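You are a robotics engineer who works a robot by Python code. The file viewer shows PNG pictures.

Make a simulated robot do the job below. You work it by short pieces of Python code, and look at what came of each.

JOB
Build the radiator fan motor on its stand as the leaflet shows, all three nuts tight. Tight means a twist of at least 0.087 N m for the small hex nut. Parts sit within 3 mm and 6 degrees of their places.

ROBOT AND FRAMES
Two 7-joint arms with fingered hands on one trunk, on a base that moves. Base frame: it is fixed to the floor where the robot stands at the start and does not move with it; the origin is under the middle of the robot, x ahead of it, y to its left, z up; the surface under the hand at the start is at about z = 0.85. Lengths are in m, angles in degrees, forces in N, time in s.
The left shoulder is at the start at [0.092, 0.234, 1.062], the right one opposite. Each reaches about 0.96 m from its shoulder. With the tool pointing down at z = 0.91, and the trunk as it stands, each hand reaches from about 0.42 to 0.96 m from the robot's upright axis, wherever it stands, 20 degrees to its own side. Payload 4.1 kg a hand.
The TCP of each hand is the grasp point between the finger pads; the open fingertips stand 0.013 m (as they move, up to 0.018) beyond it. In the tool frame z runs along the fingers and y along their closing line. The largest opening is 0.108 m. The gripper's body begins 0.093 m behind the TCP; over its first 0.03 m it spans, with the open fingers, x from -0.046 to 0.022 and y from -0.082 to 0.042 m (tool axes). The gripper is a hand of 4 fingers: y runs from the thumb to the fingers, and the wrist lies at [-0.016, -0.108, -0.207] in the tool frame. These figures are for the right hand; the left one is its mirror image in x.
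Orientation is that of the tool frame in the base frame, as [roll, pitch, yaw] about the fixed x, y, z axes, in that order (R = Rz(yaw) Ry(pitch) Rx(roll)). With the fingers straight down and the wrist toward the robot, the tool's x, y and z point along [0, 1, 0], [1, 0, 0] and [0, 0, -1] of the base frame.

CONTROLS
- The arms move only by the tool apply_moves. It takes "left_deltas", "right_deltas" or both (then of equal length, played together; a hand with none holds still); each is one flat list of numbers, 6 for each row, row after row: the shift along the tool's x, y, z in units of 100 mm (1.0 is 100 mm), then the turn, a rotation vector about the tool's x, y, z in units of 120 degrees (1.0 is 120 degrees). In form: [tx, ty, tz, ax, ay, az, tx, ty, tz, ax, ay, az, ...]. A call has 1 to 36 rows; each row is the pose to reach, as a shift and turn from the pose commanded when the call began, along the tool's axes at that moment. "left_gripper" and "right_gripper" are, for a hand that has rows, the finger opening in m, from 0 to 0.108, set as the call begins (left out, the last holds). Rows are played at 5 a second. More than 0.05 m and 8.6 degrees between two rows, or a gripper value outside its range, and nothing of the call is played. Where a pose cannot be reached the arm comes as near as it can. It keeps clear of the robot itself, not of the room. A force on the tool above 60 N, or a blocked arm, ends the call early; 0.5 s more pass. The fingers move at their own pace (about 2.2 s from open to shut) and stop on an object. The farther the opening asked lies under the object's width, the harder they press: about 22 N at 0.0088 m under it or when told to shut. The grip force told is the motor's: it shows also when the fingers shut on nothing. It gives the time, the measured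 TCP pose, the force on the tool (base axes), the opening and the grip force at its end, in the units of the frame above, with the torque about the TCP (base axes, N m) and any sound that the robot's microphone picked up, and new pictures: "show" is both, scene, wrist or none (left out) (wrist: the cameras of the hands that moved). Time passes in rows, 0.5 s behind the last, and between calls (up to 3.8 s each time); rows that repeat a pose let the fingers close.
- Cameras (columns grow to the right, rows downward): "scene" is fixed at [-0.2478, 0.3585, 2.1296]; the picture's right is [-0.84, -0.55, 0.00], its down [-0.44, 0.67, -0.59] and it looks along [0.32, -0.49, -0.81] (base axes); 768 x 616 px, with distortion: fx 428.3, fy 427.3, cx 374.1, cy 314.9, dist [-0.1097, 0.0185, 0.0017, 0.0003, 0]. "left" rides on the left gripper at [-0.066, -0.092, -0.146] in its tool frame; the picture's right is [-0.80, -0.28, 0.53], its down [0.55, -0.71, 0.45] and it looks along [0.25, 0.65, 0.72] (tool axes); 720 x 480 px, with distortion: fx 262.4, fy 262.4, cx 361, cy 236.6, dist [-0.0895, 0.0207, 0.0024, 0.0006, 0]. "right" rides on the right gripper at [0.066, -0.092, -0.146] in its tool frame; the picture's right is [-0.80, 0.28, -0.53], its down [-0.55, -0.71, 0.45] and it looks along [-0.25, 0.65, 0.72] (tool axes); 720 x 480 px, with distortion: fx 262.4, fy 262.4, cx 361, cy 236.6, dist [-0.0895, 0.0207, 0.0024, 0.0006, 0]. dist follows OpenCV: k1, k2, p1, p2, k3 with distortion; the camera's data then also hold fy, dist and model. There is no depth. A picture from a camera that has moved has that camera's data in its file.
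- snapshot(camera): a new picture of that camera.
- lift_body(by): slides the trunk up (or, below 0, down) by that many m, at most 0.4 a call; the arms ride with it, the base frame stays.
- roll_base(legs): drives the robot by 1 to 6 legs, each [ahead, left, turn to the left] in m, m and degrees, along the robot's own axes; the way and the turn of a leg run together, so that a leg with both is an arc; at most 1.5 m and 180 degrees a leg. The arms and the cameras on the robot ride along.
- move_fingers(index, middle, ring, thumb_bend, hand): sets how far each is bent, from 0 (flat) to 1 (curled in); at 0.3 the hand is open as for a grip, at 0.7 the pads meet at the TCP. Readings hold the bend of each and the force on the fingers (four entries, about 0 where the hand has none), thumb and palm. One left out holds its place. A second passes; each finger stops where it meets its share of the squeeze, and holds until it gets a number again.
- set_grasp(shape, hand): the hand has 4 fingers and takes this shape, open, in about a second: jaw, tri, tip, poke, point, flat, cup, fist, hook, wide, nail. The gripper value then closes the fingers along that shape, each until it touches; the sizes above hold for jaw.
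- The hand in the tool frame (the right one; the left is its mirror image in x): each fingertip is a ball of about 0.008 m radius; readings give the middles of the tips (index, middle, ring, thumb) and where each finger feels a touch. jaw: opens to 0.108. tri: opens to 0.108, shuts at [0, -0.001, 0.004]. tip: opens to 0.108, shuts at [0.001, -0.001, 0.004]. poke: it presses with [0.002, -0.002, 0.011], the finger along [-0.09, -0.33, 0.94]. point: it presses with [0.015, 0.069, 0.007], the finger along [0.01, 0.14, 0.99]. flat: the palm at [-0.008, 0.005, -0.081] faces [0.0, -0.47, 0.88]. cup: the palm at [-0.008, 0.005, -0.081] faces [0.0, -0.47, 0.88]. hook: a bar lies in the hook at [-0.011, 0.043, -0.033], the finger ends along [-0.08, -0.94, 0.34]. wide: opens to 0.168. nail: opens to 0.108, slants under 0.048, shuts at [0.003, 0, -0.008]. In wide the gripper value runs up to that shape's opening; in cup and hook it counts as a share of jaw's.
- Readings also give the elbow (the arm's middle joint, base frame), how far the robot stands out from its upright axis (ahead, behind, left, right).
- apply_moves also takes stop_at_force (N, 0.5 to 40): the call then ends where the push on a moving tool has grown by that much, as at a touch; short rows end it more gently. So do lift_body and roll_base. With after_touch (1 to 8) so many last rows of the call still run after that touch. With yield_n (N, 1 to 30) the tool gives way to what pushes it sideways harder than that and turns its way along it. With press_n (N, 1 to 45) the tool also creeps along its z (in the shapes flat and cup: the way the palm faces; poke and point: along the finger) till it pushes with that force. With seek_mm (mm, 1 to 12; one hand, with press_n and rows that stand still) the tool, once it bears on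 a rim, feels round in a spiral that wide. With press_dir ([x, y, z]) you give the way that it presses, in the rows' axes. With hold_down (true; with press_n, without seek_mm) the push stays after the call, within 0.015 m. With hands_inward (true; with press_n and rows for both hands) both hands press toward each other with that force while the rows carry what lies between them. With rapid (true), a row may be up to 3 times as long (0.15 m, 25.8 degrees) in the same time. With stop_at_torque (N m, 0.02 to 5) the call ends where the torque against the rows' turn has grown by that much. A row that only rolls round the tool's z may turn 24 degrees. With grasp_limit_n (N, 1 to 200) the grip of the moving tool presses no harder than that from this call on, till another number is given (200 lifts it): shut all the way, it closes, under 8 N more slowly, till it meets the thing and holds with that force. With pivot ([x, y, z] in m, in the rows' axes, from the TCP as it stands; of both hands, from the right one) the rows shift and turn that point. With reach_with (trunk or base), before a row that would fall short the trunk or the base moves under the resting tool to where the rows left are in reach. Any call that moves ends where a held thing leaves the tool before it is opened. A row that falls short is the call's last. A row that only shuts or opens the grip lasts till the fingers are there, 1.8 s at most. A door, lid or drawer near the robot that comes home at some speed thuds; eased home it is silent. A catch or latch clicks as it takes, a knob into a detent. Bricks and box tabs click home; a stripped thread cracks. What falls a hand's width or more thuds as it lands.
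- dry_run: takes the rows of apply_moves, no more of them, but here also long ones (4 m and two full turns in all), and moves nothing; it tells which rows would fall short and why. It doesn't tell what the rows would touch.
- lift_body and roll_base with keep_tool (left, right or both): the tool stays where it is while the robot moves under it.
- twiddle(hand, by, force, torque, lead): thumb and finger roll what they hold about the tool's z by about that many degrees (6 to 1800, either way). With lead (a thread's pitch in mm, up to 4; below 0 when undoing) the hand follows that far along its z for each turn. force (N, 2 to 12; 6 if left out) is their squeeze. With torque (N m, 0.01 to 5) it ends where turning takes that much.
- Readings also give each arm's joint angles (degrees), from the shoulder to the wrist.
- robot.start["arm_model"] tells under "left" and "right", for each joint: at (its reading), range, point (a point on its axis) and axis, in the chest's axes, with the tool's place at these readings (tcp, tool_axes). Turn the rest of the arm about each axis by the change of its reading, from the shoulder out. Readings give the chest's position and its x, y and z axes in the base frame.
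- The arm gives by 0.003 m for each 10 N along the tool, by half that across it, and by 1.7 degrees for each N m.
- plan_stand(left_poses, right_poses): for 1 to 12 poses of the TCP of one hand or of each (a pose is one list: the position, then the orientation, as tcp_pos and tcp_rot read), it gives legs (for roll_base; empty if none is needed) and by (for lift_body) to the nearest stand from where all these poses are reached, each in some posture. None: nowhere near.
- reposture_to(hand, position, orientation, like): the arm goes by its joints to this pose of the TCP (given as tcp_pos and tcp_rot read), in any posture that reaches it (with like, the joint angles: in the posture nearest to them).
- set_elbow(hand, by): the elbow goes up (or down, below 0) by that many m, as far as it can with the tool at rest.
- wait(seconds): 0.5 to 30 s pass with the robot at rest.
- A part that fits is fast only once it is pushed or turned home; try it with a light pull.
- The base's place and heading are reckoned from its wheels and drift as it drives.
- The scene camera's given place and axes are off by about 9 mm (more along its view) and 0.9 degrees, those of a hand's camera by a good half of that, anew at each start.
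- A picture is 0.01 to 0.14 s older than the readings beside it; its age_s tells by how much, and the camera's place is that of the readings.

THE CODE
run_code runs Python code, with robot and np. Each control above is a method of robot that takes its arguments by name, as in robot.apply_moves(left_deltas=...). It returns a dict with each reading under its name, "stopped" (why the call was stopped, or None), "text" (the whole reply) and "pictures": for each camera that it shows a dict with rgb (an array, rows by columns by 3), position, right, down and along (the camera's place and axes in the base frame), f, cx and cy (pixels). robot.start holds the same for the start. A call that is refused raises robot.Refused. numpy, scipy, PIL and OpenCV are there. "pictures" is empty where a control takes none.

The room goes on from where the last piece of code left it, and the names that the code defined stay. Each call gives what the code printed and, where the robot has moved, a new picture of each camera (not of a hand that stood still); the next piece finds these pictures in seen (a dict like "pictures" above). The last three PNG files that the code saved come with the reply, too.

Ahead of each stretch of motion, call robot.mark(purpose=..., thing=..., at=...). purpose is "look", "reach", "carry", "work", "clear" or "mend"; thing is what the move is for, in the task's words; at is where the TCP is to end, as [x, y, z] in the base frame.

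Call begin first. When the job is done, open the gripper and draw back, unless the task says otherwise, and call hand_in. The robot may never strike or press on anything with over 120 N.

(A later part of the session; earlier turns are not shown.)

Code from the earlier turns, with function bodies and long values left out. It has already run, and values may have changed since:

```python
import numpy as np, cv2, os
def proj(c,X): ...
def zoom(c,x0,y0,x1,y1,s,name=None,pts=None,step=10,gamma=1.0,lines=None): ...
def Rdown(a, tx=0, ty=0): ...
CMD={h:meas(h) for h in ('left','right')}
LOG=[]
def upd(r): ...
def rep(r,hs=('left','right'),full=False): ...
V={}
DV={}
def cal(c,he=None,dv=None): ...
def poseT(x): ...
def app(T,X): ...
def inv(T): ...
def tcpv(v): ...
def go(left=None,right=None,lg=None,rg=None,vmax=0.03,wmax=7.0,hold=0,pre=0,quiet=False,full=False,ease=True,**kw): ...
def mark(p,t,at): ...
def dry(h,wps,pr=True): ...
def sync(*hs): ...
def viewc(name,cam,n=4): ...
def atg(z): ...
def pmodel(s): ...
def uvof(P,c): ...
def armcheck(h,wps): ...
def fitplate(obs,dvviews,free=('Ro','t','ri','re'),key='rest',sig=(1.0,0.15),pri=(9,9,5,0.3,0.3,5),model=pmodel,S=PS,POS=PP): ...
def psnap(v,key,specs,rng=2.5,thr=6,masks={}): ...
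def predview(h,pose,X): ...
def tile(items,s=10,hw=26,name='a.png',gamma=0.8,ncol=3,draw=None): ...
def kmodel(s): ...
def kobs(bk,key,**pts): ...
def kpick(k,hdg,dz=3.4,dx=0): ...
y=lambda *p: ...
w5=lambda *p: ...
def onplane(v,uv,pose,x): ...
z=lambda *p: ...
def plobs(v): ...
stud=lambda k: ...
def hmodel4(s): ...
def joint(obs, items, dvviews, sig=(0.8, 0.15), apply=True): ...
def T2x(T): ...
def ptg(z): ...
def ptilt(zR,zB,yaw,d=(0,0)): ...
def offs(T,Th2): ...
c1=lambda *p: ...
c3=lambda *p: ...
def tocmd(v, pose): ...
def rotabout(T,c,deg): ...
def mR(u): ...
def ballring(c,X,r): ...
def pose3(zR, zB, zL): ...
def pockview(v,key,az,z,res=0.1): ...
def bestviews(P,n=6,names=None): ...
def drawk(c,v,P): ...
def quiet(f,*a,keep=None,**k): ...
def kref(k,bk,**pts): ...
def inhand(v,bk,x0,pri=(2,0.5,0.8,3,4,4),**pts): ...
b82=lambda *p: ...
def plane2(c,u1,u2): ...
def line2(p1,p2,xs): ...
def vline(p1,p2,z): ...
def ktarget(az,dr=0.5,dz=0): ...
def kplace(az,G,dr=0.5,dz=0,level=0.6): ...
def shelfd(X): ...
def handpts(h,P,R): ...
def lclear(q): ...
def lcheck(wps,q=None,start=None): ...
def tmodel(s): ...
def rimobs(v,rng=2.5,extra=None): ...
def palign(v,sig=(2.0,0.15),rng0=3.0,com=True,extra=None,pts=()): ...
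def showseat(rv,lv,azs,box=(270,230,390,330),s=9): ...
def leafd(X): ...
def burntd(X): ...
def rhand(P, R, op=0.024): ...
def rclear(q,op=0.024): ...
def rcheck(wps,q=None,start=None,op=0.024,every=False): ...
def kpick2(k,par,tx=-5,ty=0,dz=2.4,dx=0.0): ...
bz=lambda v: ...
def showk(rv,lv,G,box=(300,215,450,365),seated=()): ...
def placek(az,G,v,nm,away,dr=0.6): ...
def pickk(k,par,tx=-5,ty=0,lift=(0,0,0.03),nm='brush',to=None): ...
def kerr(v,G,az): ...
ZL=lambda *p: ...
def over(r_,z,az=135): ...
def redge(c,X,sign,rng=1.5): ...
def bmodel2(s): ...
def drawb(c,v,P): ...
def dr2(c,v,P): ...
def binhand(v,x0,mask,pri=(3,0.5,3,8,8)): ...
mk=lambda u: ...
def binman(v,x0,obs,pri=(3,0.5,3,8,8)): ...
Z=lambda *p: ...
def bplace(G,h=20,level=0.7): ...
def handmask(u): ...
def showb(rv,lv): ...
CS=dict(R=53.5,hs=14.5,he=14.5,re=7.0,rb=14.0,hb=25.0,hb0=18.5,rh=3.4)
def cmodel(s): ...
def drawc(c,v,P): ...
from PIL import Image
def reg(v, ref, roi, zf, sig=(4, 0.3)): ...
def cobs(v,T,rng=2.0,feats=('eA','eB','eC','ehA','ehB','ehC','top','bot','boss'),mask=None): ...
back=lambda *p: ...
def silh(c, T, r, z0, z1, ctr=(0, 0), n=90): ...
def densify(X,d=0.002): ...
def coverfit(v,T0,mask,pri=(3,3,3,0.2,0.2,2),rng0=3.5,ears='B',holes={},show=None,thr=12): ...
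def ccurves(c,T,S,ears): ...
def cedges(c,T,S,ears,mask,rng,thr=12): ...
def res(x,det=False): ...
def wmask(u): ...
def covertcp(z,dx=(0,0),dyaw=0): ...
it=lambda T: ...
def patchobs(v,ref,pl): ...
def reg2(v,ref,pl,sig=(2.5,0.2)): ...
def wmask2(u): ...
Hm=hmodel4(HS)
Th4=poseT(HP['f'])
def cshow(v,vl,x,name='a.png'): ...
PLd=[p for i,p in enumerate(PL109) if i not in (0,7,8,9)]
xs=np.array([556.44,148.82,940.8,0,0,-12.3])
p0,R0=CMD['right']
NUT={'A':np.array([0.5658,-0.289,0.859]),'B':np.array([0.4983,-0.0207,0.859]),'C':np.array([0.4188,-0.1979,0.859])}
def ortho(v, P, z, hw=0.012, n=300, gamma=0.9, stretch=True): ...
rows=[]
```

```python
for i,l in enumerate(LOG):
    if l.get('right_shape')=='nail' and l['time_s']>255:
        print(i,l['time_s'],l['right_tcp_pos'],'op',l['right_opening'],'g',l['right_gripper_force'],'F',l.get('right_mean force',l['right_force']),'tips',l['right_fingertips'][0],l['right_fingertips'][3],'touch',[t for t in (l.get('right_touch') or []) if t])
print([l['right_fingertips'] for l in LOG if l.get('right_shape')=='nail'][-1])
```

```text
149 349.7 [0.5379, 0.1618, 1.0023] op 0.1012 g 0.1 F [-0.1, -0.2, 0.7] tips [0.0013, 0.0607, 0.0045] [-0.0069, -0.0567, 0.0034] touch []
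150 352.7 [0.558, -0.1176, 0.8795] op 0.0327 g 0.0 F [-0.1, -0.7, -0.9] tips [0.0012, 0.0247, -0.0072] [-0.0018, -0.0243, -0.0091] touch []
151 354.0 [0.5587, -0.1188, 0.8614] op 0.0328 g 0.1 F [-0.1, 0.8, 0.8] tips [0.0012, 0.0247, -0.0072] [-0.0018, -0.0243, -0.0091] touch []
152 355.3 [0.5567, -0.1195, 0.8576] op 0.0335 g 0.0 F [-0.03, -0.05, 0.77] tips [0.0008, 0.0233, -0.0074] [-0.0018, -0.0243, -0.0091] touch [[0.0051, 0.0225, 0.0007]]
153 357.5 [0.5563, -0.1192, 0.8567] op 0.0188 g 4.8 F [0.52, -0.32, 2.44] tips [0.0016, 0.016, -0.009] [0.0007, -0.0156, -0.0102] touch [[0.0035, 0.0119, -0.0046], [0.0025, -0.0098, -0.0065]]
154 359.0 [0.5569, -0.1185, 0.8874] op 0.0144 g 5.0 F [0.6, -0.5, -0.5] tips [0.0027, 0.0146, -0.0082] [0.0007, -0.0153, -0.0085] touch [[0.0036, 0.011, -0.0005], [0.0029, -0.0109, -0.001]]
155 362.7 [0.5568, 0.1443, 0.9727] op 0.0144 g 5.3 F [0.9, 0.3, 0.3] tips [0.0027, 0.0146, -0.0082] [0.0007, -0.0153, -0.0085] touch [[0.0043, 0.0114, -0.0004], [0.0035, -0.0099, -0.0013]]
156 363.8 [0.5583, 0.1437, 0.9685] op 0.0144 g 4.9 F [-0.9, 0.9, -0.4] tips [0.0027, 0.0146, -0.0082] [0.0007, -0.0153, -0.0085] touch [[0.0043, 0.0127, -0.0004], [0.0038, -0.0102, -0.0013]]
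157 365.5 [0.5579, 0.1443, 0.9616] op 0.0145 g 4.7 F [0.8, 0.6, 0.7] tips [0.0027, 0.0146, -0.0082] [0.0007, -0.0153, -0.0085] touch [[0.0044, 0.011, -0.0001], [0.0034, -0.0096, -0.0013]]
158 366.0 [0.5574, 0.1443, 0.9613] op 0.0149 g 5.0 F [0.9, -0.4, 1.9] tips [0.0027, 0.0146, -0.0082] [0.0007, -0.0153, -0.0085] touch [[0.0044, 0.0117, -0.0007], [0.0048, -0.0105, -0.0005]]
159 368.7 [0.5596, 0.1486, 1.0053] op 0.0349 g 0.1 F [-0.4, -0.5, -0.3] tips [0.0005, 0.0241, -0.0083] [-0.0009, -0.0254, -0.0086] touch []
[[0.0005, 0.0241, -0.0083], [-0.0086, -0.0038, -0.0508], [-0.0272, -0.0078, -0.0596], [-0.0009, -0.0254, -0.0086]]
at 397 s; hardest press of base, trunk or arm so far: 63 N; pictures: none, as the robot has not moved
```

```python
for i,l in enumerate(LOG[:149]):
    for h in ('right','left'):
        if l.get(h+'_shape') in('nail','tip') and l[h+'_opening']<0.03 and (i==0 or l[h+'_tcp_pos']!=LOG[i-1].get(h+'_tcp_pos')):
            print(i,h[0],l[h+'_shape'],l[h+'_tcp_pos'][2],'op',l[h+'_opening'],'g',l[h+'_gripper_force'],'tips',np.round(np.array(l[h+'_fingertips'])[[0,3]]*1000,1).tolist(),'touch',[np.round(np.array(t)*1000,1).tolist() for t in (l.get(h+'_touch') or []) if t])
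```

```text
9 g 12.1 tips [[1.7, 5.8, 3.8], [1.2, -8.6, 2.7]] touch [[0.7, 1.7, 5.0], [0.8, -2.2, 3.0]]
53 r tip 0.9482 op 0.018 g 0.1 tips [[1.3, 15.0, 3.7], [-0.5, -15.4, 3.8]] touch []
54 r tip 0.9114 op 0.0246 g 0.0 tips [[0.4, 18.9, 4.2], [-0.9, -19.8, 2.5]] touch []
55 r tip 0.8838 op 0.0246 g 0.0 tips [[0.4, 18.9, 4.2], [-0.9, -19.8, 2.5]] touch []
56 r tip 0.8838 op 0.0003 g 11.9 tips [[1.6, 4.5, 3.9], [1.2, -11.2, 3.4]] touch [[1.8, -0.4, 3.7], [1.8, -5.5, 2.6]]
57 r tip 0.9672 op 0.0003 g 11.4 tips [[1.6, 4.5, 3.9], [1.2, -11.2, 3.4]] touch [[1.5, -0.2, 4.5], [1.0, -4.9, 2.4]]
58 r tip 0.9476 op 0.0 g 11.9 tips [[1.6, 4.5, 3.9], [1.2, -11.2, 3.4]] touch [[1.5, 0.2, 4.1], [1.4, -5.3, 3.6]]
59 r tip 0.9522 op 0.0167 g 0.1 tips [[0.7, 16.0, 3.9], [0.0, -16.7, 2.5]] touch []
60 r tip 0.907 op 0.023 g 0.0 tips [[0.5, 19.0, 4.2], [-1.5, -20.5, 2.9]] touch []
61 r tip 0.8857 op 0.023 g 0.0 tips [[0.5, 19.0, 4.2], [-1.5, -20.5, 2.9]] touch []
62 r tip 0.8847 op 0.0001 g 12.0 tips [[1.5, 6.3, 5.3], [1.0, -8.6, 3.1]] touch [[1.3, 1.2, 4.9], [0.9, -2.3, 2.9]]
63 r tip 0.9712 op 0.0002 g 12.1 tips [[2.3, 5.5, 4.9], [1.0, -8.6, 3.1]] touch [[1.6, 2.6, 4.2], [1.1, -3.1, 3.1]]
64 r tip 0.9574 op 0.0002 g 12.1 tips [[2.3, 5.5, 4.9], [1.0, -8.6, 3.1]] touch [[1.1, 1.2, 4.2], [1.2, -3.1, 2.4]]
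65 r tip 0.9494 op 0.0004 g 11.9 tips [[2.3, 5.5, 4.9], [1.0, -8.6, 3.1]] touch [[0.9, 2.4, 4.0], [0.6, -3.4, 3.2]]
66 r tip 0.955 op 0.0157 g 0.0 tips [[-0.2, 15.8, 5.5], [0.6, -17.4, 2.6]] touch []
67 r tip 0.9096 op 0.0222 g 0.1 tips [[0.3, 19.5, 4.1], [-1.4, -21.0, 3.1]] touch []
68 r tip 0.8838 op 0.0222 g 0.1 tips [[0.3, 19.5, 4.1], [-1.4, -21.0, 3.1]] touch []
69 r tip 0.8839 op 0.0017 g 11.9 tips [[3.0, 6.1, 4.5], [1.4, -8.7, 3.0]] touch [[1.8, 1.0, 4.0], [1.4, -3.2, 3.0]]
70 r tip 0.9689 op 0.0017 g 12.1 tips [[3.0, 6.1, 4.5], [1.4, -8.7, 3.0]] touch [[2.1, 1.2, 3.7], [1.5, -4.2, 3.1]]
71 r tip 0.9469 op 0.0017 g 12.1 tips [[3.0, 6.1, 4.5], [1.4, -8.7, 3.0]] touch [[1.6, 0.7, 4.1], [2.3, -3.1, 3.2]]
72 r tip 0.9502 op 0.017 g 0.0 tips [[1.3, 16.2, 4.2], [-0.4, -15.9, 3.1]] touch []
88 r tip 0.9805 op 0.0284 g 0.1 tips [[0.5, 21.7, 4.8], [-1.5, -22.7, 3.1]] touch []
89 r tip 0.9805 op 0.0284 g 0.0 tips [[0.5, 21.7, 4.8], [-1.5, -22.7, 3.1]] touch []
90 r tip 0.9806 op 0.0284 g 0.0 tips [[0.5, 21.7, 4.8], [-1.5, -22.7, 3.1]] touch []
91 r tip 0.9805 op 0.0284 g 0.1 tips [[0.5, 21.7, 4.8], [-1.5, -22.7, 3.1]] touch []
92 r tip 0.8982 op 0.0284 g 0.1 tips [[0.5, 21.7, 4.8], [-1.5, -22.7, 3.1]] touch []
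93 r tip 0.8982 op 0.0284 g 0.0 tips [[0.5, 21.7, 4.8], [-1.5, -22.7, 3.1]] touch []
94 r tip 0.8983 op 0.0284 g 0.1 tips [[0.5, 21.7, 4.8], [-1.5, -22.7, 3.1]] touch []
95 r tip 0.8982 op 0.0284 g 0.1 tips [[0.5, 21.7, 4.8], [-1.5, -22.7, 3.1]] touch []
96 r tip 0.8983 op 0.0284 g 0.1 tips [[0.5, 21.7, 4.8], [-1.5, -22.7, 3.1]] touch []
97 r tip 0.8983 op 0.0284 g 0.0 tips [[0.5, 21.7, 4.8], [-1.5, -22.7, 3.1]] touch []
98 r tip 0.9631 op 0.027 g 0.1 tips [[-0.2, 21.9, 4.9], [-0.4, -21.7, 3.0]] touch []
99 r tip 0.9462 op 0.027 g 0.2 tips [[-0.2, 21.9, 4.9], [-0.4, -21.7, 3.0]] touch []
100 r tip 0.947 op 0.0093 g 6.4 tips [[1.6, 8.3, 4.1], [0.1, -12.1, 3.1]] touch [[0.7, 7.1, 5.4], [0.9, -6.9, 2.9]]
101 r tip 0.9541 op 0.0071 g 4.1 tips [[1.5, 5.7, 2.0], [0.9, -9.9, 1.9]] touch [[0.3, 3.6, 2.9], [-0.6, -2.6, 2.2]]
102 r tip 0.942 op 0.0227 g 0.0 tips [[0.1, 20.1, 5.0], [-0.8, -20.7, 2.8]] touch []
103 r tip 0.9507 op 0.0126 g 3.0 tips [[1.2, 10.9, 4.2], [0.2, -13.8, 4.0]] touch [[1.5, 7.1, -1.6], [1.2, -6.3, 0.8]]
104 r tip 0.9505 op 0.0118 g 3.1 tips [[1.2, 10.9, 4.2], [-1.0, -13.8, 2.6]] touch [[0.9, 8.5, -1.6], [0.4, -6.3, 1.0]]
105 r tip 0.9505 op 0.0078 g 3.0 tips [[1.3, 10.2, 5.1], [-1.0, -13.8, 2.6]] touch [[2.3, 7.1, -1.9], [0.9, -7.1, 1.0]]
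106 r tip 0.9504 op 0.0077 g 2.8 tips [[1.3, 10.2, 5.1], [-1.0, -13.8, 2.6]] touch [[2.2, 7.4, -2.2], [0.5, -6.5, 1.2]]
107 r tip 0.9504 op 0.0077 g 3.2 tips [[1.3, 10.2, 5.1], [-1.0, -13.8, 2.6]] touch [[1.6, 7.2, -2.7], [0.7, -7.0, 0.7]]
108 r tip 0.952 op 0.0073 g 3.3 tips [[2.5, 10.1, 4.4], [-1.0, -13.8, 2.6]] touch [[0.9, 7.4, -3.1], [0.2, -7.9, -3.6]]
109 r tip 0.9467 op 0.0076 g 2.8 tips [[2.1, 8.9, 4.0], [0.4, -11.9, 2.8]] touch [[0.6, 7.2, 4.7], [0.1, -7.8, 0.9]]
113 r tip 0.8699 op 0.0215 g 0.2 tips [[-0.6, 16.7, 3.8], [-1.2, -18.5, 2.5]] touch [[3.8, 19.0, 13.0]]
114 r tip 0.8703 op 0.0066 g 7.5 tips [[1.9, 9.5, 5.0], [0.4, -12.7, 3.1]] touch [[2.2, 7.4, 4.6], [1.2, -7.4, 2.7]]
115 r tip 0.8931 op 0.0065 g 6.6 tips [[1.9, 11.2, 5.0], [0.4, -12.7, 3.1]] touch [[1.6, 5.0, 5.6], [1.0, -7.5, 3.0]]
116 r tip 1.0056 op 0.0062 g 6.9 tips [[1.0, 11.2, 4.8], [-0.4, -12.6, 3.3]] touch [[1.3, 6.1, 5.4], [0.7, -6.9, 3.2]]
117 r tip 1.0032 op 0.0062 g 7.1 tips [[1.0, 11.2, 4.8], [-0.4, -12.6, 3.3]] touch [[0.8, 5.9, 5.6], [1.2, -6.8, 2.3]]
118 r tip 0.9686 op 0.0062 g 7.3 tips [[1.0, 11.2, 4.8], [-0.4, -12.6, 3.3]] touch [[0.3, 5.7, 5.0], [1.0, -5.8, 3.6]]
119 r tip 0.9568 op 0.0071 g 7.2 tips [[1.5, 7.1, 4.3], [1.2, -9.5, 1.4]] touch [[0.6, 5.1, 4.0], [0.8, -7.1, 1.8]]
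120 r tip 0.9885 op 0.0224 g 0.0 tips [[0.0, 20.0, 4.5], [-0.9, -21.0, 4.1]] touch []
121 r tip 0.8987 op 0.0223 g 0.0 tips [[0.0, 20.0, 4.5], [-0.9, -21.0, 4.1]] touch []
122 r tip 0.8716 op 0.0226 g 0.0 tips [[0.0, 20.0, 4.5], [-1.5, -20.4, 3.2]] touch []
123 r tip 0.8717 op 0.007 g 6.8 tips [[0.2, 11.3, 4.5], [1.0, -12.5, 2.9]] touch [[0.8, 6.8, 5.1], [0.9, -6.1, 3.8]]
124 r tip 0.9062 op 0.007 g 7.3 tips [[0.2, 11.3, 4.5], [1.0, -12.5, 2.9]] touch [[1.2, 6.8, 5.2], [1.0, -5.9, 4.6]]
125 r tip 0.9704 op 0.007 g 7.1 tips [[0.2, 11.3, 4.5], [1.0, -12.5, 2.9]] touch [[1.6, 5.8, 4.6], [0.2, -6.3, 3.7]]
126 r tip 0.9578 op 0.0073 g 7.0 tips [[0.2, 11.3, 4.5], [1.0, -12.5, 2.9]] touch [[1.0, 6.1, 3.5], [1.0, -5.5, 3.8]]
127 r tip 0.9883 op 0.024 g 0.1 tips [[0.6, 19.6, 5.2], [-1.3, -20.3, 3.0]] touch []
128 r tip 0.8966 op 0.024 g 0.1 tips [[0.6, 19.6, 5.2], [-1.3, -20.3, 3.0]] touch []
129 r tip 0.8715 op 0.024 g 0.1 tips [[0.6, 19.6, 5.2], [-1.3, -20.3, 3.0]] touch []
130 r tip 0.8717 op 0.002 g 6.7 tips [[1.6, 9.9, 4.9], [-0.3, -13.2, 3.6]] touch [[1.5, 5.1, 4.8], [0.9, -8.0, 4.6]]
131 r tip 0.9103 op 0.0027 g 6.5 tips [[1.6, 9.9, 4.9], [0.2, -13.7, 4.0]] touch [[1.1, 4.8, 5.2], [-0.5, -7.1, 4.7]]
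132 r tip 0.9707 op 0.0021 g 6.6 tips [[0.8, 9.1, 4.9], [0.2, -13.7, 4.0]] touch [[0.9, 4.9, 5.2], [0.6, -8.3, 4.5]]
133 r tip 0.9595 op 0.0022 g 6.6 tips [[1.1, 9.9, 5.2], [-0.6, -13.2, 3.8]] touch [[0.9, 5.1, 5.1], [-0.1, -7.2, 3.8]]
134 r tip 0.9592 op 0.0022 g 7.0 tips [[1.5, 8.9, 5.1], [-0.6, -13.2, 3.8]] touch [[0.7, 4.3, 4.8], [-0.7, -7.9, 4.3]]
135 r tip 0.9892 op 0.0267 g 0.1 tips [[-0.6, 20.0, 4.1], [-1.1, -21.0, 2.2]] touch []
136 r tip 0.9696 op 0.0 g 6.8 tips [[2.0, 4.2, 5.7], [0.5, -7.7, 2.6]] touch []
137 r tip 0.964 op 0.0 g 6.6 tips [[1.3, 5.1, 5.2], [0.8, -6.8, 2.5]] touch []
138 r tip 0.8981 op 0.0227 g 0.1 tips [[0.0, 20.6, 4.8], [-0.8, -20.1, 3.1]] touch []
139 r tip 0.8715 op 0.0227 g 0.1 tips [[0.0, 20.6, 4.8], [-0.8, -20.1, 3.1]] touch [[3.2, -24.5, 13.5]]
140 r tip 0.8708 op 0.007 g 7.0 tips [[0.6, 9.4, 4.7], [0.8, -13.7, 3.4]] touch [[0.7, 4.0, 4.5], [0.1, -7.8, 3.4]]
141 r tip 0.9105 op 0.007 g 6.7 tips [[0.6, 9.4, 4.7], [0.8, -13.7, 3.4]] touch [[1.3, 4.3, 3.9], [0.3, -7.9, 3.1]]
142 r tip 0.9691 op 0.007 g 7.1 tips [[0.6, 9.4, 4.7], [0.8, -13.7, 3.4]] touch [[1.2, 3.7, 3.4], [0.1, -8.3, 3.5]]
143 r tip 0.9622 op 0.007 g 7.2 tips [[0.6, 9.4, 4.7], [0.8, -13.7, 3.4]] touch [[0.6, 3.9, 3.3], [-0.3, -7.3, 3.2]]
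144 r tip 0.9571 op 0.0079 g 7.1 tips [[2.2, 6.7, 4.5], [-0.3, -13.2, 3.2]] touch [[1.6, 3.6, 4.6], [1.1, -7.9, 3.7]]
145 r tip 0.9907 op 0.0256 g 0.1 tips [[0.8, 19.4, 4.1], [-1.5, -20.9, 3.0]] touch []
146 r tip 0.9708 op 0.0 g 6.8 tips [[2.2, 4.0, 4.8], [0.8, -7.3, 2.8]] touch []
147 r tip 0.9641 op 0.0 g 6.9 tips [[1.4, 4.7, 4.6], [0.8, -7.3, 2.8]] touch []
148 r tip 1.0026 op 0.0 g 7.2 tips [[3.6, 5.2, 5.4], [0.8, -7.3, 2.8]] touch []
at 397 s; hardest press of base, trunk or arm so far: 63 N; pictures: none, as the robot has not moved
```

```python
p0,R0=CMD['right'];Rn=Rdown(14)
pn=np.array([0.4983,-0.0207,0.856])-0.0025*Rn[:,0]
wps=[(p0+[0,0,0.035],R0),((0.54,0.11,1.01),Rdown(26)),((0.505,0.0,0.985),Rdown(16)),(pn+[0,0,0.08],Rn)]
dry('right',wps);rcheck(wps,op=0.122)
mark('reach','small hex nut',pn)
r=go(right=wps,vmax=0.025)
r=upd(robot.set_grasp(shape='nail',hand='right'));rep(r,('right',),True)
viewc('R119','right');viewc('L119','left');DV['L119']=DV['L114'].copy()
```

```text
every row is in reach
min clear: hand-leaflet 0.129 arm-leaflet 0.269 burnt 0.182 [ 102.   67. -100.  135. -123.   60.  -92.]
t 399.6 stopped: None
  > right joints allow a turn about the tool's z of: [310.0, -30.0]
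  > hardest press of base, trunk or arm so far: 63 N
  > stops so far: 1
right [0.4994, -0.0217, 0.9378] [180.0, -0.2, 104.0] F [-0.2, 0.7, 0.1] T [0.02, -0.05, 0.01] open 0.1214 grip 0.1
   meas-cmd mm [0.5 1.4 1.8] deg [0.19 0.05 0.  ] meanF None touch None
t 400.5 stopped: None
  > hardest press of base, trunk or arm so far: 63 N
  > stops so far: 1
right [0.4994, -0.0215, 0.9375] [180.0, -0.2, 104.0] F [0.7, -0.4, -0.7] T [-0.03, -0.01, -0.01] open 0.1005 grip 0.1
   tips [[-0.0004, 0.0614, 0.0036], [-0.0088, -0.0031, -0.0486], [-0.0278, -0.0079, -0.0544], [-0.0069, -0.0608, 0.0016]] ff [0.0, 0.1, 0.0, 0.0, 0.1, 0.0] bend [0.3, 0.91, 0.92, 0.32] 
   q [103.1, 66.8, -99.8, 135.3, -123.0, 59.8, -90.9] elbow [0.3854, -0.3543, 1.31]
at 404 s; hardest press of base, trunk or arm so far: 63 N; pictures: scene, right
```

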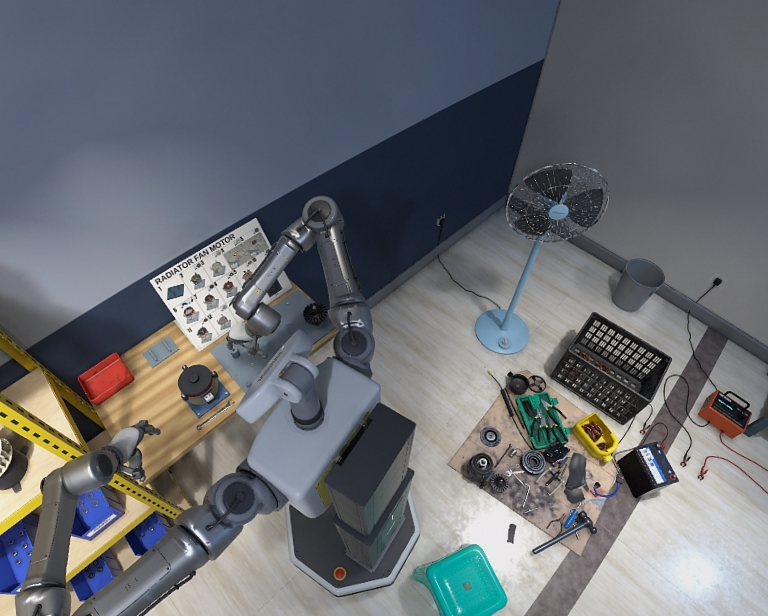

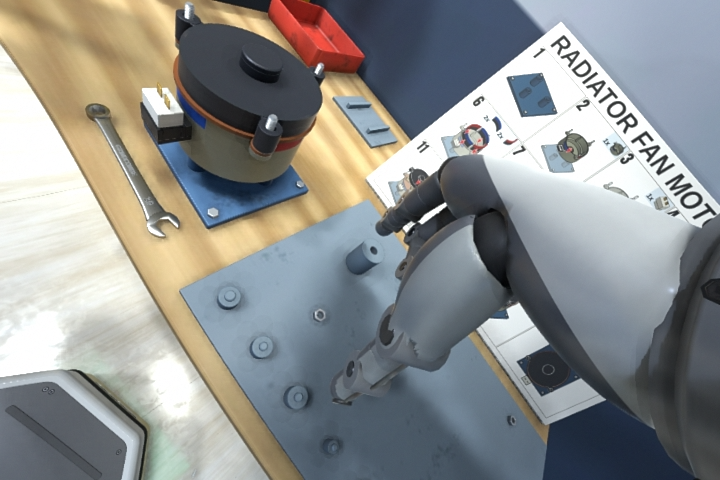

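```python
a=zoom(V['R119'],160,0,340,180,5,gamma=0.6)
c=cal('R119');T=poseT(xs);M=cmodel(CS)
b=zoom(V['R119'],160,0,340,180,5,gamma=0.6,pts=[proj(c,app(Th4,Hm['stud'+k]/1000)) for k in 'ABC'],lines=[proj(c,X) for X in ccurves(c,T,CS,'ABC').values()]+[proj(c,app(T,M[k]/1000)) for k in ['boss','ehA','ehB','ehC']])
Image.fromarray(np.hstack([a,b])).save('a.png')
Image.fromarray(np.hstack([ortho('R119',NUT['B'],0.861,n=500),ortho('R13',NUT['B'],0.861,n=500),ortho('R119',NUT['A'],0.861,n=500)])).save('b.png')
```

```text
at 404 s; hardest press of base, trunk or arm so far: 63 N; pictures: a.png, b.png
```

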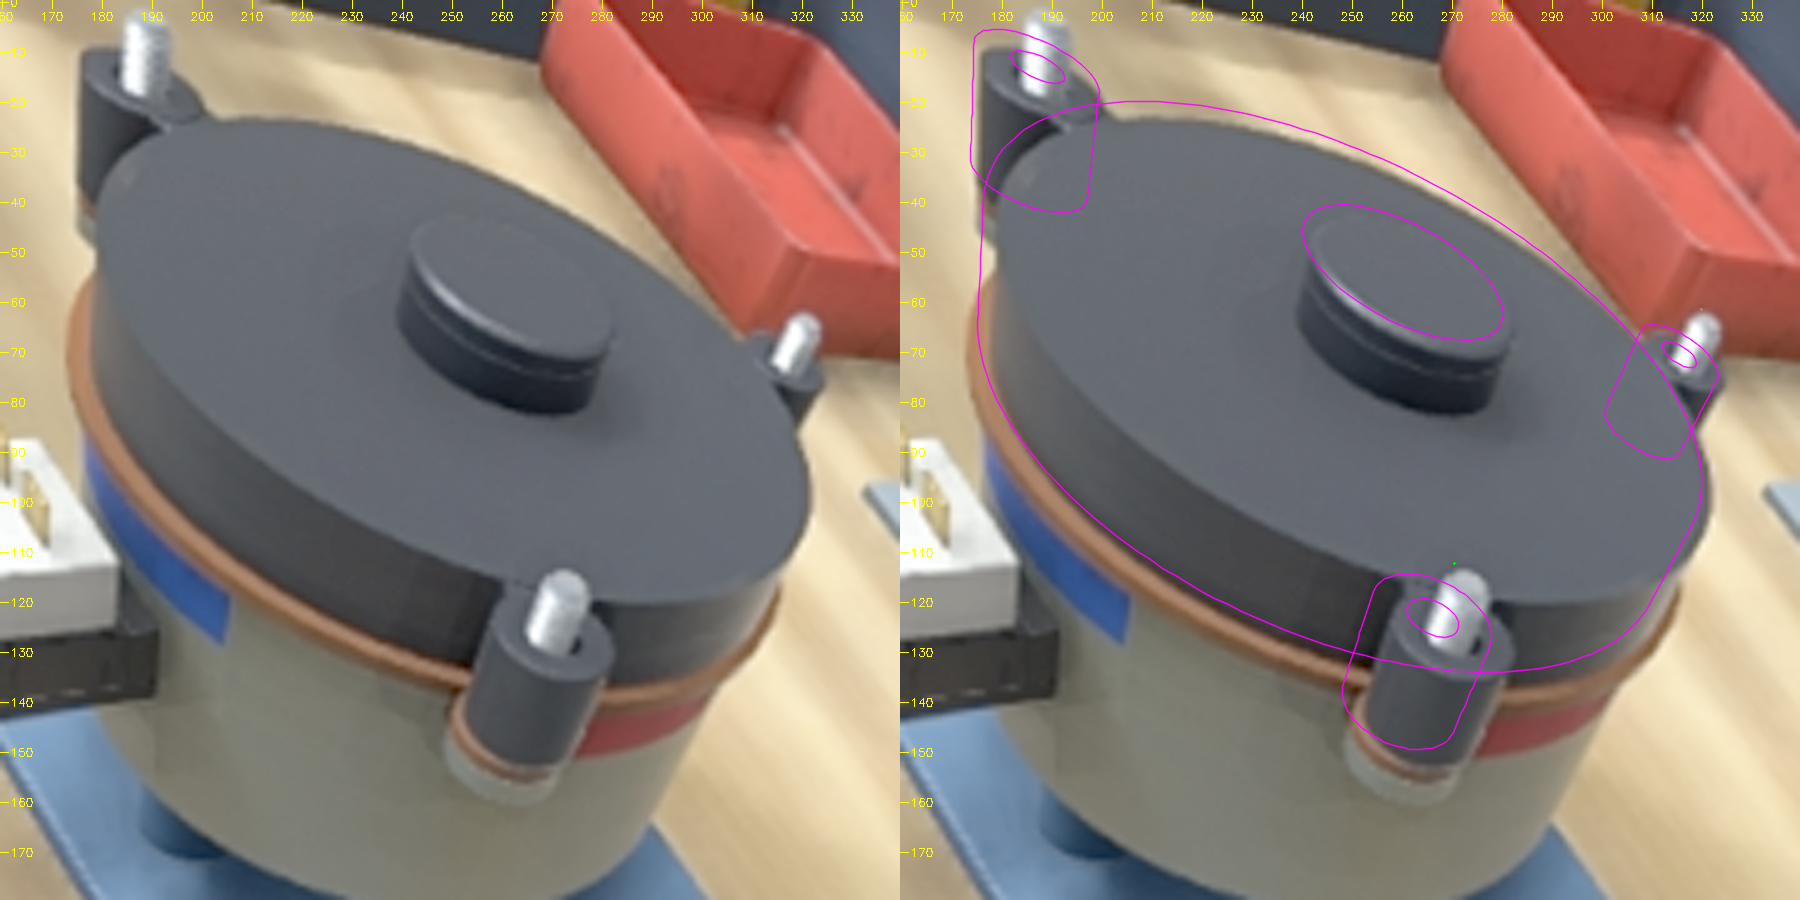

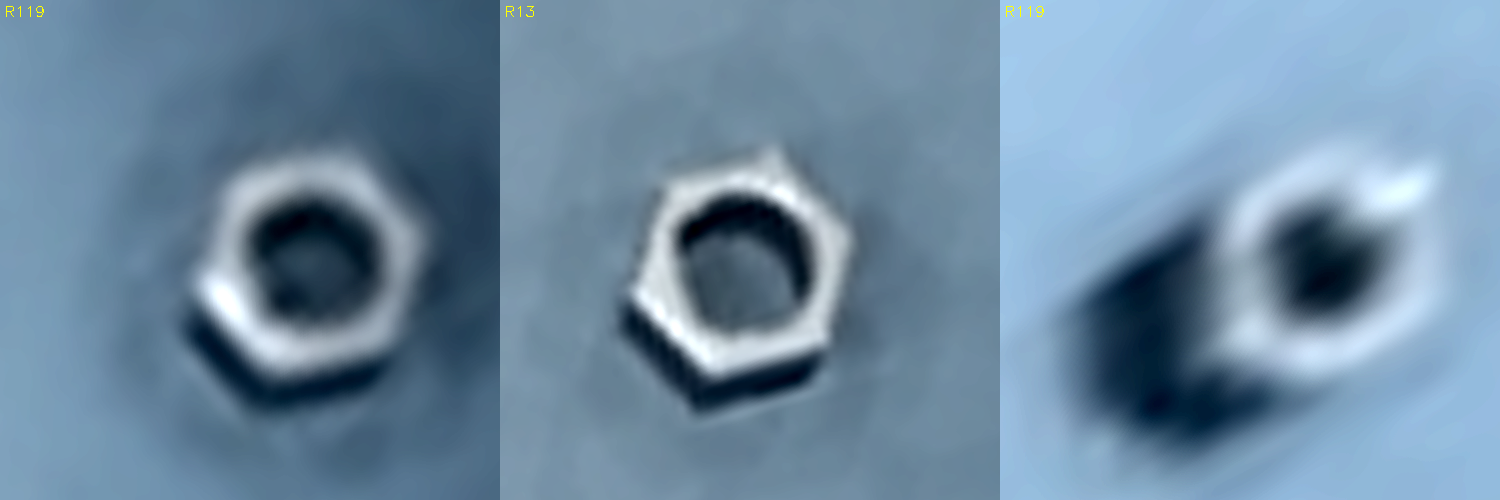

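```python
def nutfit(v,P,z=0.861,yaw0=None,hw=0.010,show=True):
    n=200;im=ortho(v,P,z,hw,n,1.0).astype(np.float32).mean(-1);im[:22,:50]=np.median(im)
    a=np.linspace(hw,-hw,n)*1000;X,Y=np.meshgrid(a,a,indexing='ij')
    def tm(x):
        dx,dy=X-x[0],Y-x[1];h=np.max([dx*np.cos(np.radians(x[2]+60*i))+dy*np.sin(np.radians(x[2]+60*i)) for i in range(6)],0);r=np.hypot(dx,dy)
        sg=lambda t:1/(1+np.exp(-t/0.22));return sg(5-h)*sg(r-3.1),sg(6.2-r)
    def sc(x):
        t,w=tm(x);m=(im*w).sum()/w.sum();tm_=(t*w).sum()/w.sum();return -((im-m)*(t-tm_)*w).sum()/np.sqrt((((im-m)**2)*w).sum()*((t-tm_)**2*w).sum())
    b=min((sc([i,j,y]),i,j,y) for i in np.arange(-4,4.1,1) for j in np.arange(-4,4.1,1) for y in ([yaw0] if yaw0 is not None else (0,20,40)))
    from scipy.optimize import minimize
    s=minimize(sc,b[1:],method='Nelder-Mead',options=dict(initial_simplex=np.array(b[1:])+np.r_[np.zeros((1,3)),np.diag([.4,.4,5])],xatol=0.01,fatol=1e-5))
    Q=np.array([P[0]+s.x[0]/1000,P[1]+s.x[1]/1000,z]);print(v,'nut',np.round(Q,5),'flat normal %.1f score %.2f'%(s.x[2],-s.fun));return Q,s.x[2]
Q,ya=nutfit('R119',NUT['B'],yaw0=14)
pn=np.r_[Q[:2],0.856]-0.0025*Rn[:,0]
r=go(right=[(pn+[0,0,0.018],Rn)],rg=0.021,grasp_limit_n=5,vmax=0.009,hold=2,full=True)
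viewc('R120','right');Q,ya=nutfit('R120',Q,yaw0=14)
print('in tool',np.round(app(inv(tcpv('R120')),Q)*1000,1))
zoom(V['R120'],320,250,420,370,8,'a.png',pts=[proj(cal('R120'),Q)]);
```

```text
R119 nut [ 0.4978 -0.0236  0.861 ] flat normal 13.2 score 0.85
t 408.1 stopped: None
  > right joints allow a turn about the tool's z of: [300.0, -50.0]
  > hardest press of base, trunk or arm so far: 63 N
  > stops so far: 1
right [0.4986, -0.0259, 0.8747] [180.0, -0.2, 104.0] F [-0.3, -0.5, -0.5] T [0.02, 0.03, -0.03] open 0.0211 grip 0.1
   tips [[0.0018, 0.0176, -0.0077], [-0.0092, -0.0036, -0.0513], [-0.0267, -0.0068, -0.0596], [-0.0006, -0.0184, -0.0091]] ff [0.1, 0.0, 0.0, 0.1, 0.0, 0.0] bend [0.71, 0.93, 0.95, 0.3] 
   q [94.4, 63.0, -100.8, 135.0, -134.5, 61.3, -85.8] elbow [0.4046, -0.3507, 1.2633]
   meas-cmd mm [0.2 0.1 0.7] deg [0.19 0.05 0.  ] meanF [-0.32, 0.11, -0.13] touch None
R120 nut [ 0.4976 -0.0228  0.861 ] flat normal 12.4 score 0.79
in tool [ 3.3  0.  13. ]
at 408 s; hardest press of base, trunk or arm so far: 63 N; pictures: scene, right, a.png
```

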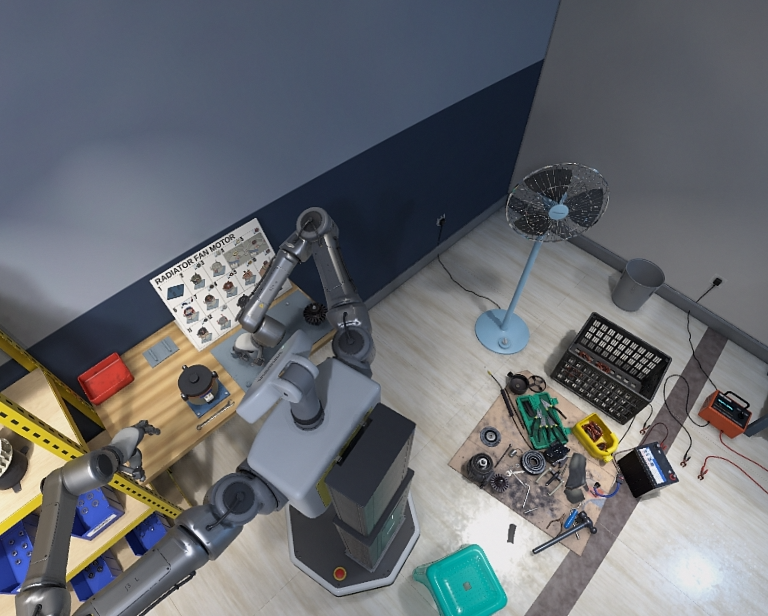

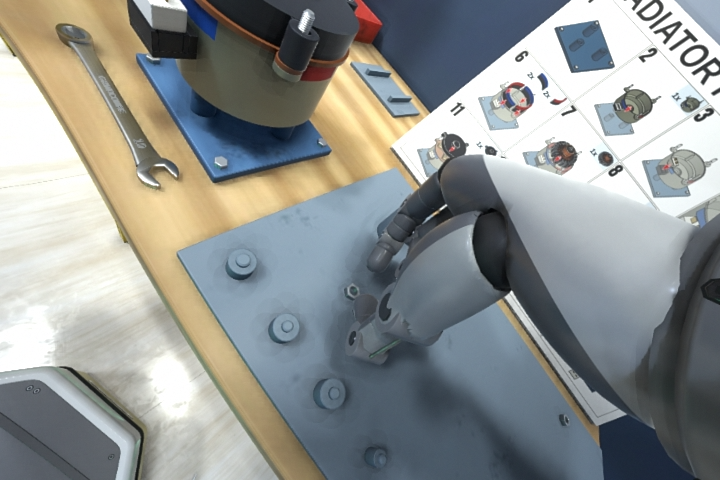

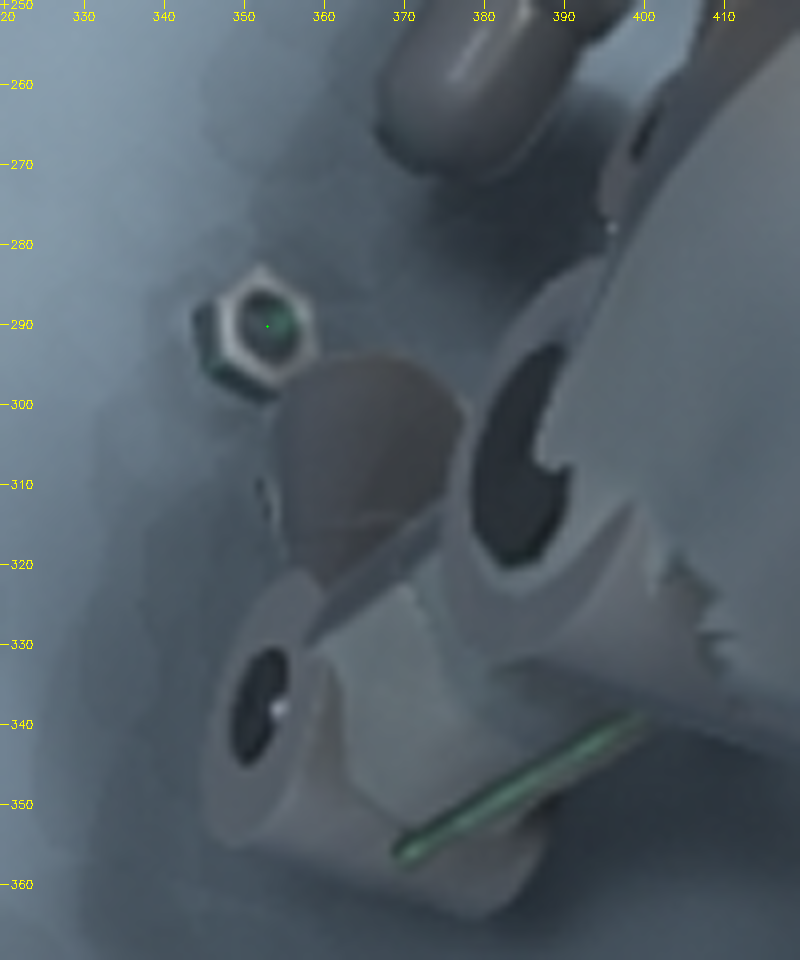

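```python
pn=np.r_[Q[:2],0.856]-0.002*Rn[:,0]+0.0003*Rn[:,1]
r=go(right=[(pn+[0,0,0.0048],Rn)],vmax=0.005)
r=go(right=[CMD['right']],hold=4,press_n=3,full=True);sync('right');print(CMD['right'][0])
viewc('R121','right');Q1,ya=nutfit('R121',Q,yaw0=14)
print('in tool',np.round(app(inv(tcpv('R121')),Q1)*1000,1))
zoom(V['R121'],320,250,420,370,8,'a.png',pts=[proj(cal('R121'),Q1)]);
```

```text
t 409.2 stopped: None
  > right joints allow a turn about the tool's z of: [300.0, -110.0]
  > hardest press of base, trunk or arm so far: 63 N
  > stops so far: 1
right [0.4979, -0.0246, 0.8617] [180.0, -0.2, 104.0] F [0.0, 0.0, -0.3] T [0.0, -0.01, 0.01] open 0.0218 grip 0.1
   meas-cmd mm [-0.5  0.1  0.9] deg [0.19 0.05 0.  ] meanF None touch None
t 410.4 stopped: None
  > right joints allow a turn about the tool's z of: [300.0, -110.0]
  > hardest press of base, trunk or arm so far: 63 N
  > stops so far: 1
right [0.4986, -0.0252, 0.858] [180.0, -0.2, 104.0] F [-0.1, -0.2, 1.9] T [0.03, -0.03, -0.02] open 0.0215 grip 0.1
   tips [[0.0016, 0.0181, -0.0067], [-0.0092, -0.0036, -0.0513], [-0.0259, -0.0074, -0.0599], [-0.0006, -0.0184, -0.0091]] ff [1.5, 0.0, 0.0, 0.1, 0.0, 0.1] bend [0.71, 0.93, 0.95, 0.3] 
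   q [91.9, 61.6, -101.0, 134.6, -137.5, 62.0, -84.4] elbow [0.4138, -0.3471, 1.247]
   meas-cmd mm [0. 0. 0.] deg [0. 0. 0.] meanF [0.29, -0.18, 0.25] touch [[0.0061, 0.0148, 0.0006], None, None, None]
[ 0.4981 -0.0244  0.856 ]
R121 nut [ 0.4973 -0.0221  0.861 ] flat normal 12.6 score 0.80
in tool [ 2.5 -0.2 -5. ]
at 410 s; hardest press of base, trunk or arm so far: 63 N; pictures: scene, right, a.png
```

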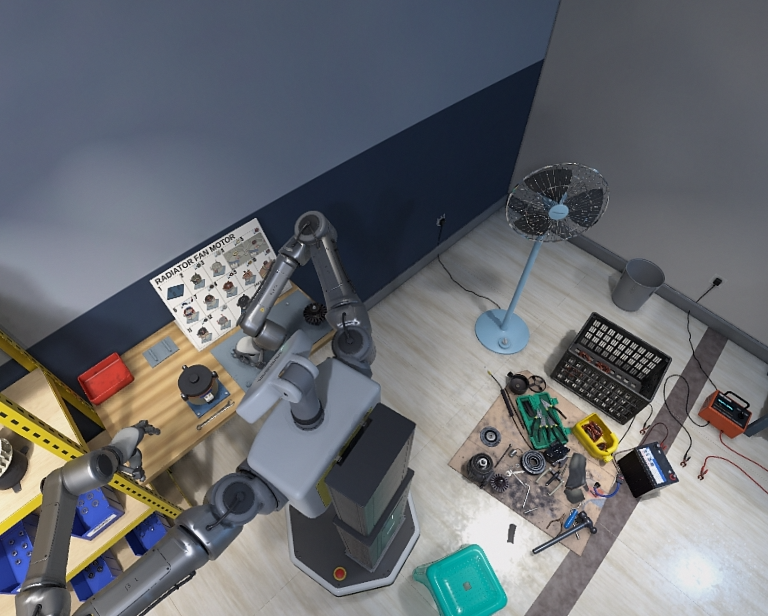

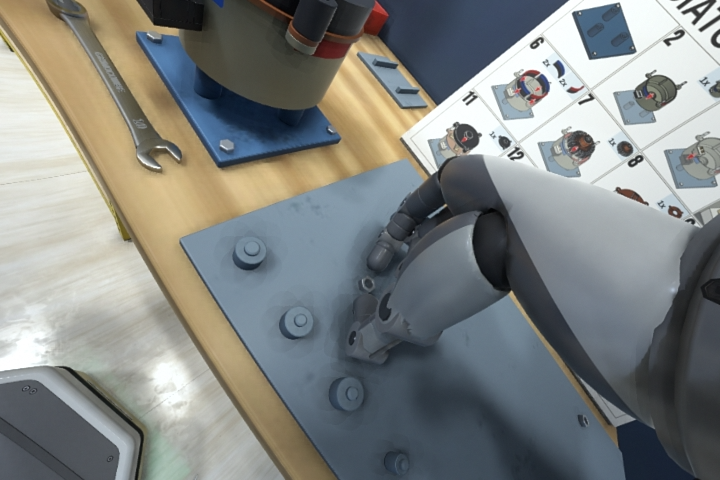

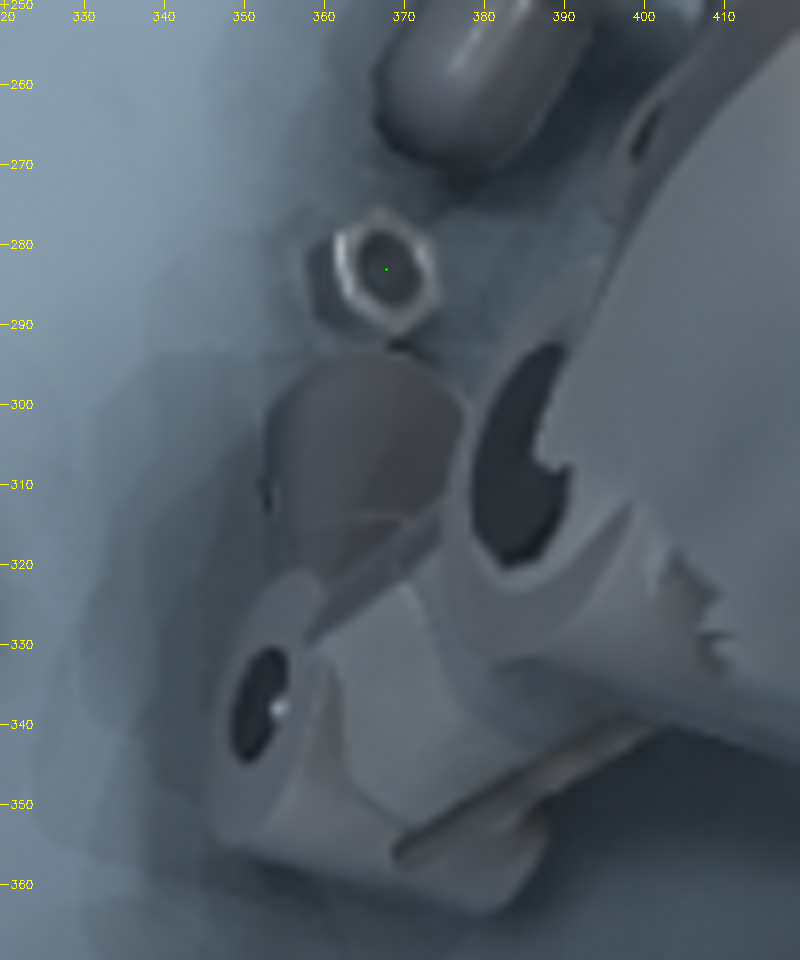

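```python
r=go(right=[CMD['right']],hold=5,rg=0,grasp_limit_n=5,press_n=3,full=True);sync('right');print(CMD['right'][0])
viewc('R122','right')
zoom(V['R122'],320,250,420,370,8,'a.png',gamma=0.7);
```

```text
t 412.9 stopped: None
  > right joints allow a turn about the tool's z of: [300.0, -110.0]
  > hardest press of base, trunk or arm so far: 63 N
  > stops so far: 1
right [0.4986, -0.025, 0.8585] [180.0, -0.2, 104.0] F [0.1, -0.5, 2.2] T [0.03, 0.0, 0.0] open 0.0042 grip 5.3
   tips [[0.0032, 0.0078, -0.0082], [-0.0086, -0.0027, -0.0619], [-0.0272, -0.0059, -0.0691], [0.0023, -0.0121, -0.0082]] ff [4.8, 0.0, 0.0, 0.1, 4.4, 0.0] bend [0.73, 1.0, 1.0, 0.29] 
   q [91.9, 61.6, -101.0, 134.5, -137.4, 62.0, -84.5] elbow [0.4155, -0.3498, 1.2469]
   meas-cmd mm [0. 0. 0.] deg [0. 0. 0.] meanF [-0.09, -0.25, 3.36] touch [[0.0008, 0.0042, -0.002], None, None, [0.0016, -0.0055, -0.0028]]
[ 0.4981 -0.0242  0.856 ]
at 413 s; hardest press of base, trunk or arm so far: 63 N; pictures: scene, right, a.png
```

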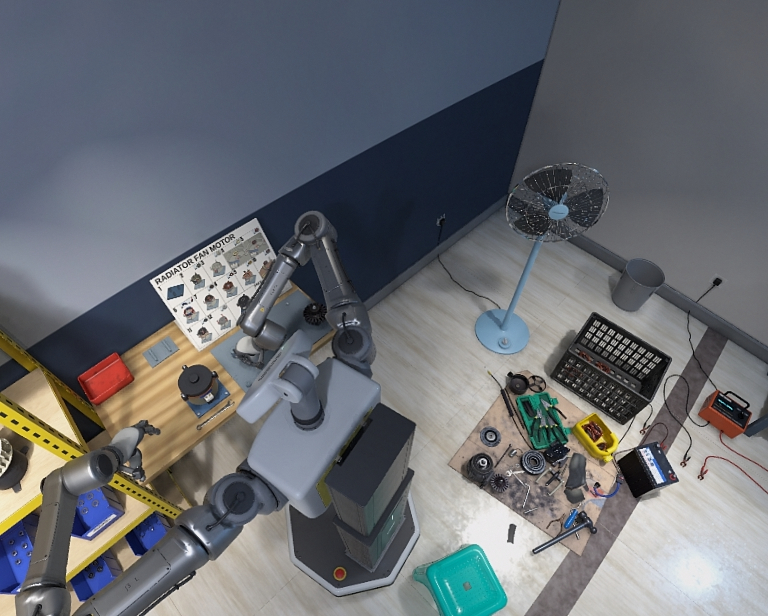

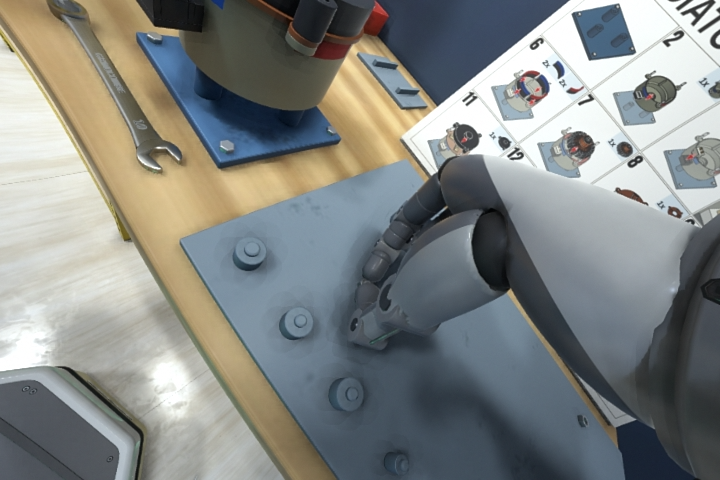

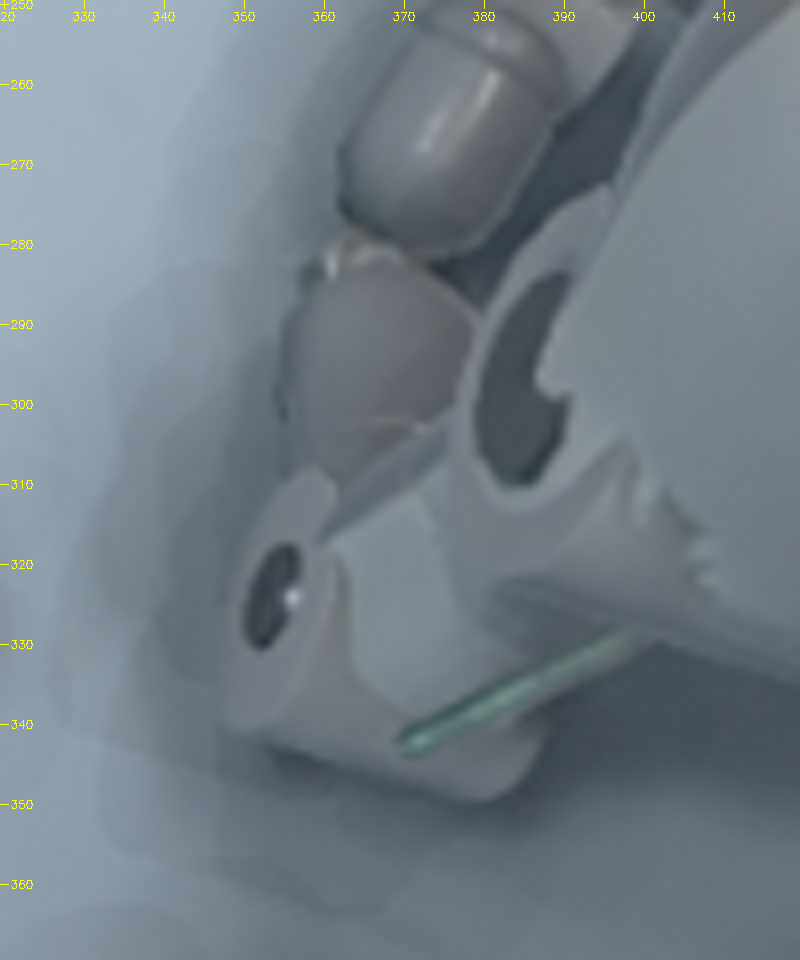

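```python
stB=app(Th4,Hm['studB']/1000);stA=app(Th4,Hm['studA']/1000);stC=app(Th4,Hm['studC']/1000)
mark('carry','small hex nut',stB+[0,0,0.002])
p0,R0=CMD['right']
r=go(right=[(p0+[0,0,0.032],R0)],vmax=0.008,ease=False,full=True)
viewc('R123','right',8)
zoom(V['R123'],340,260,400,320,14,'a.png',gamma=0.8);
```

```text
t 414.5 stopped: None
  > right joints allow a turn about the tool's z of: [300.0, -50.0]
  > hardest press of base, trunk or arm so far: 63 N
  > stops so far: 1
right [0.4976, -0.0241, 0.8873] [180.0, -0.2, 104.0] F [-1.2, 0.1, 0.1] T [0.0, 0.0, -0.02] open 0.0032 grip 3.0
   tips [[0.0029, 0.009, -0.0067], [-0.0088, -0.0038, -0.0587], [-0.0276, -0.0062, -0.0664], [0.0018, -0.0113, -0.0092]] ff [2.3, 0.0, 0.1, 0.0, 2.2, 0.0] bend [0.73, 0.98, 0.99, 0.3] 
   q [95.7, 63.8, -99.8, 135.4, -132.1, 61.6, -86.9] elbow [0.4036, -0.3543, 1.2699]
   meas-cmd mm [-0.5  0.1 -0.7] deg [0.19 0.05 0.01] meanF None touch [[-0.0004, 0.0055, -0.0003], None, None, [-0.0008, -0.0048, -0.0018]]
at 414 s; hardest press of base, trunk or arm so far: 63 N; pictures: scene, right, a.png
```

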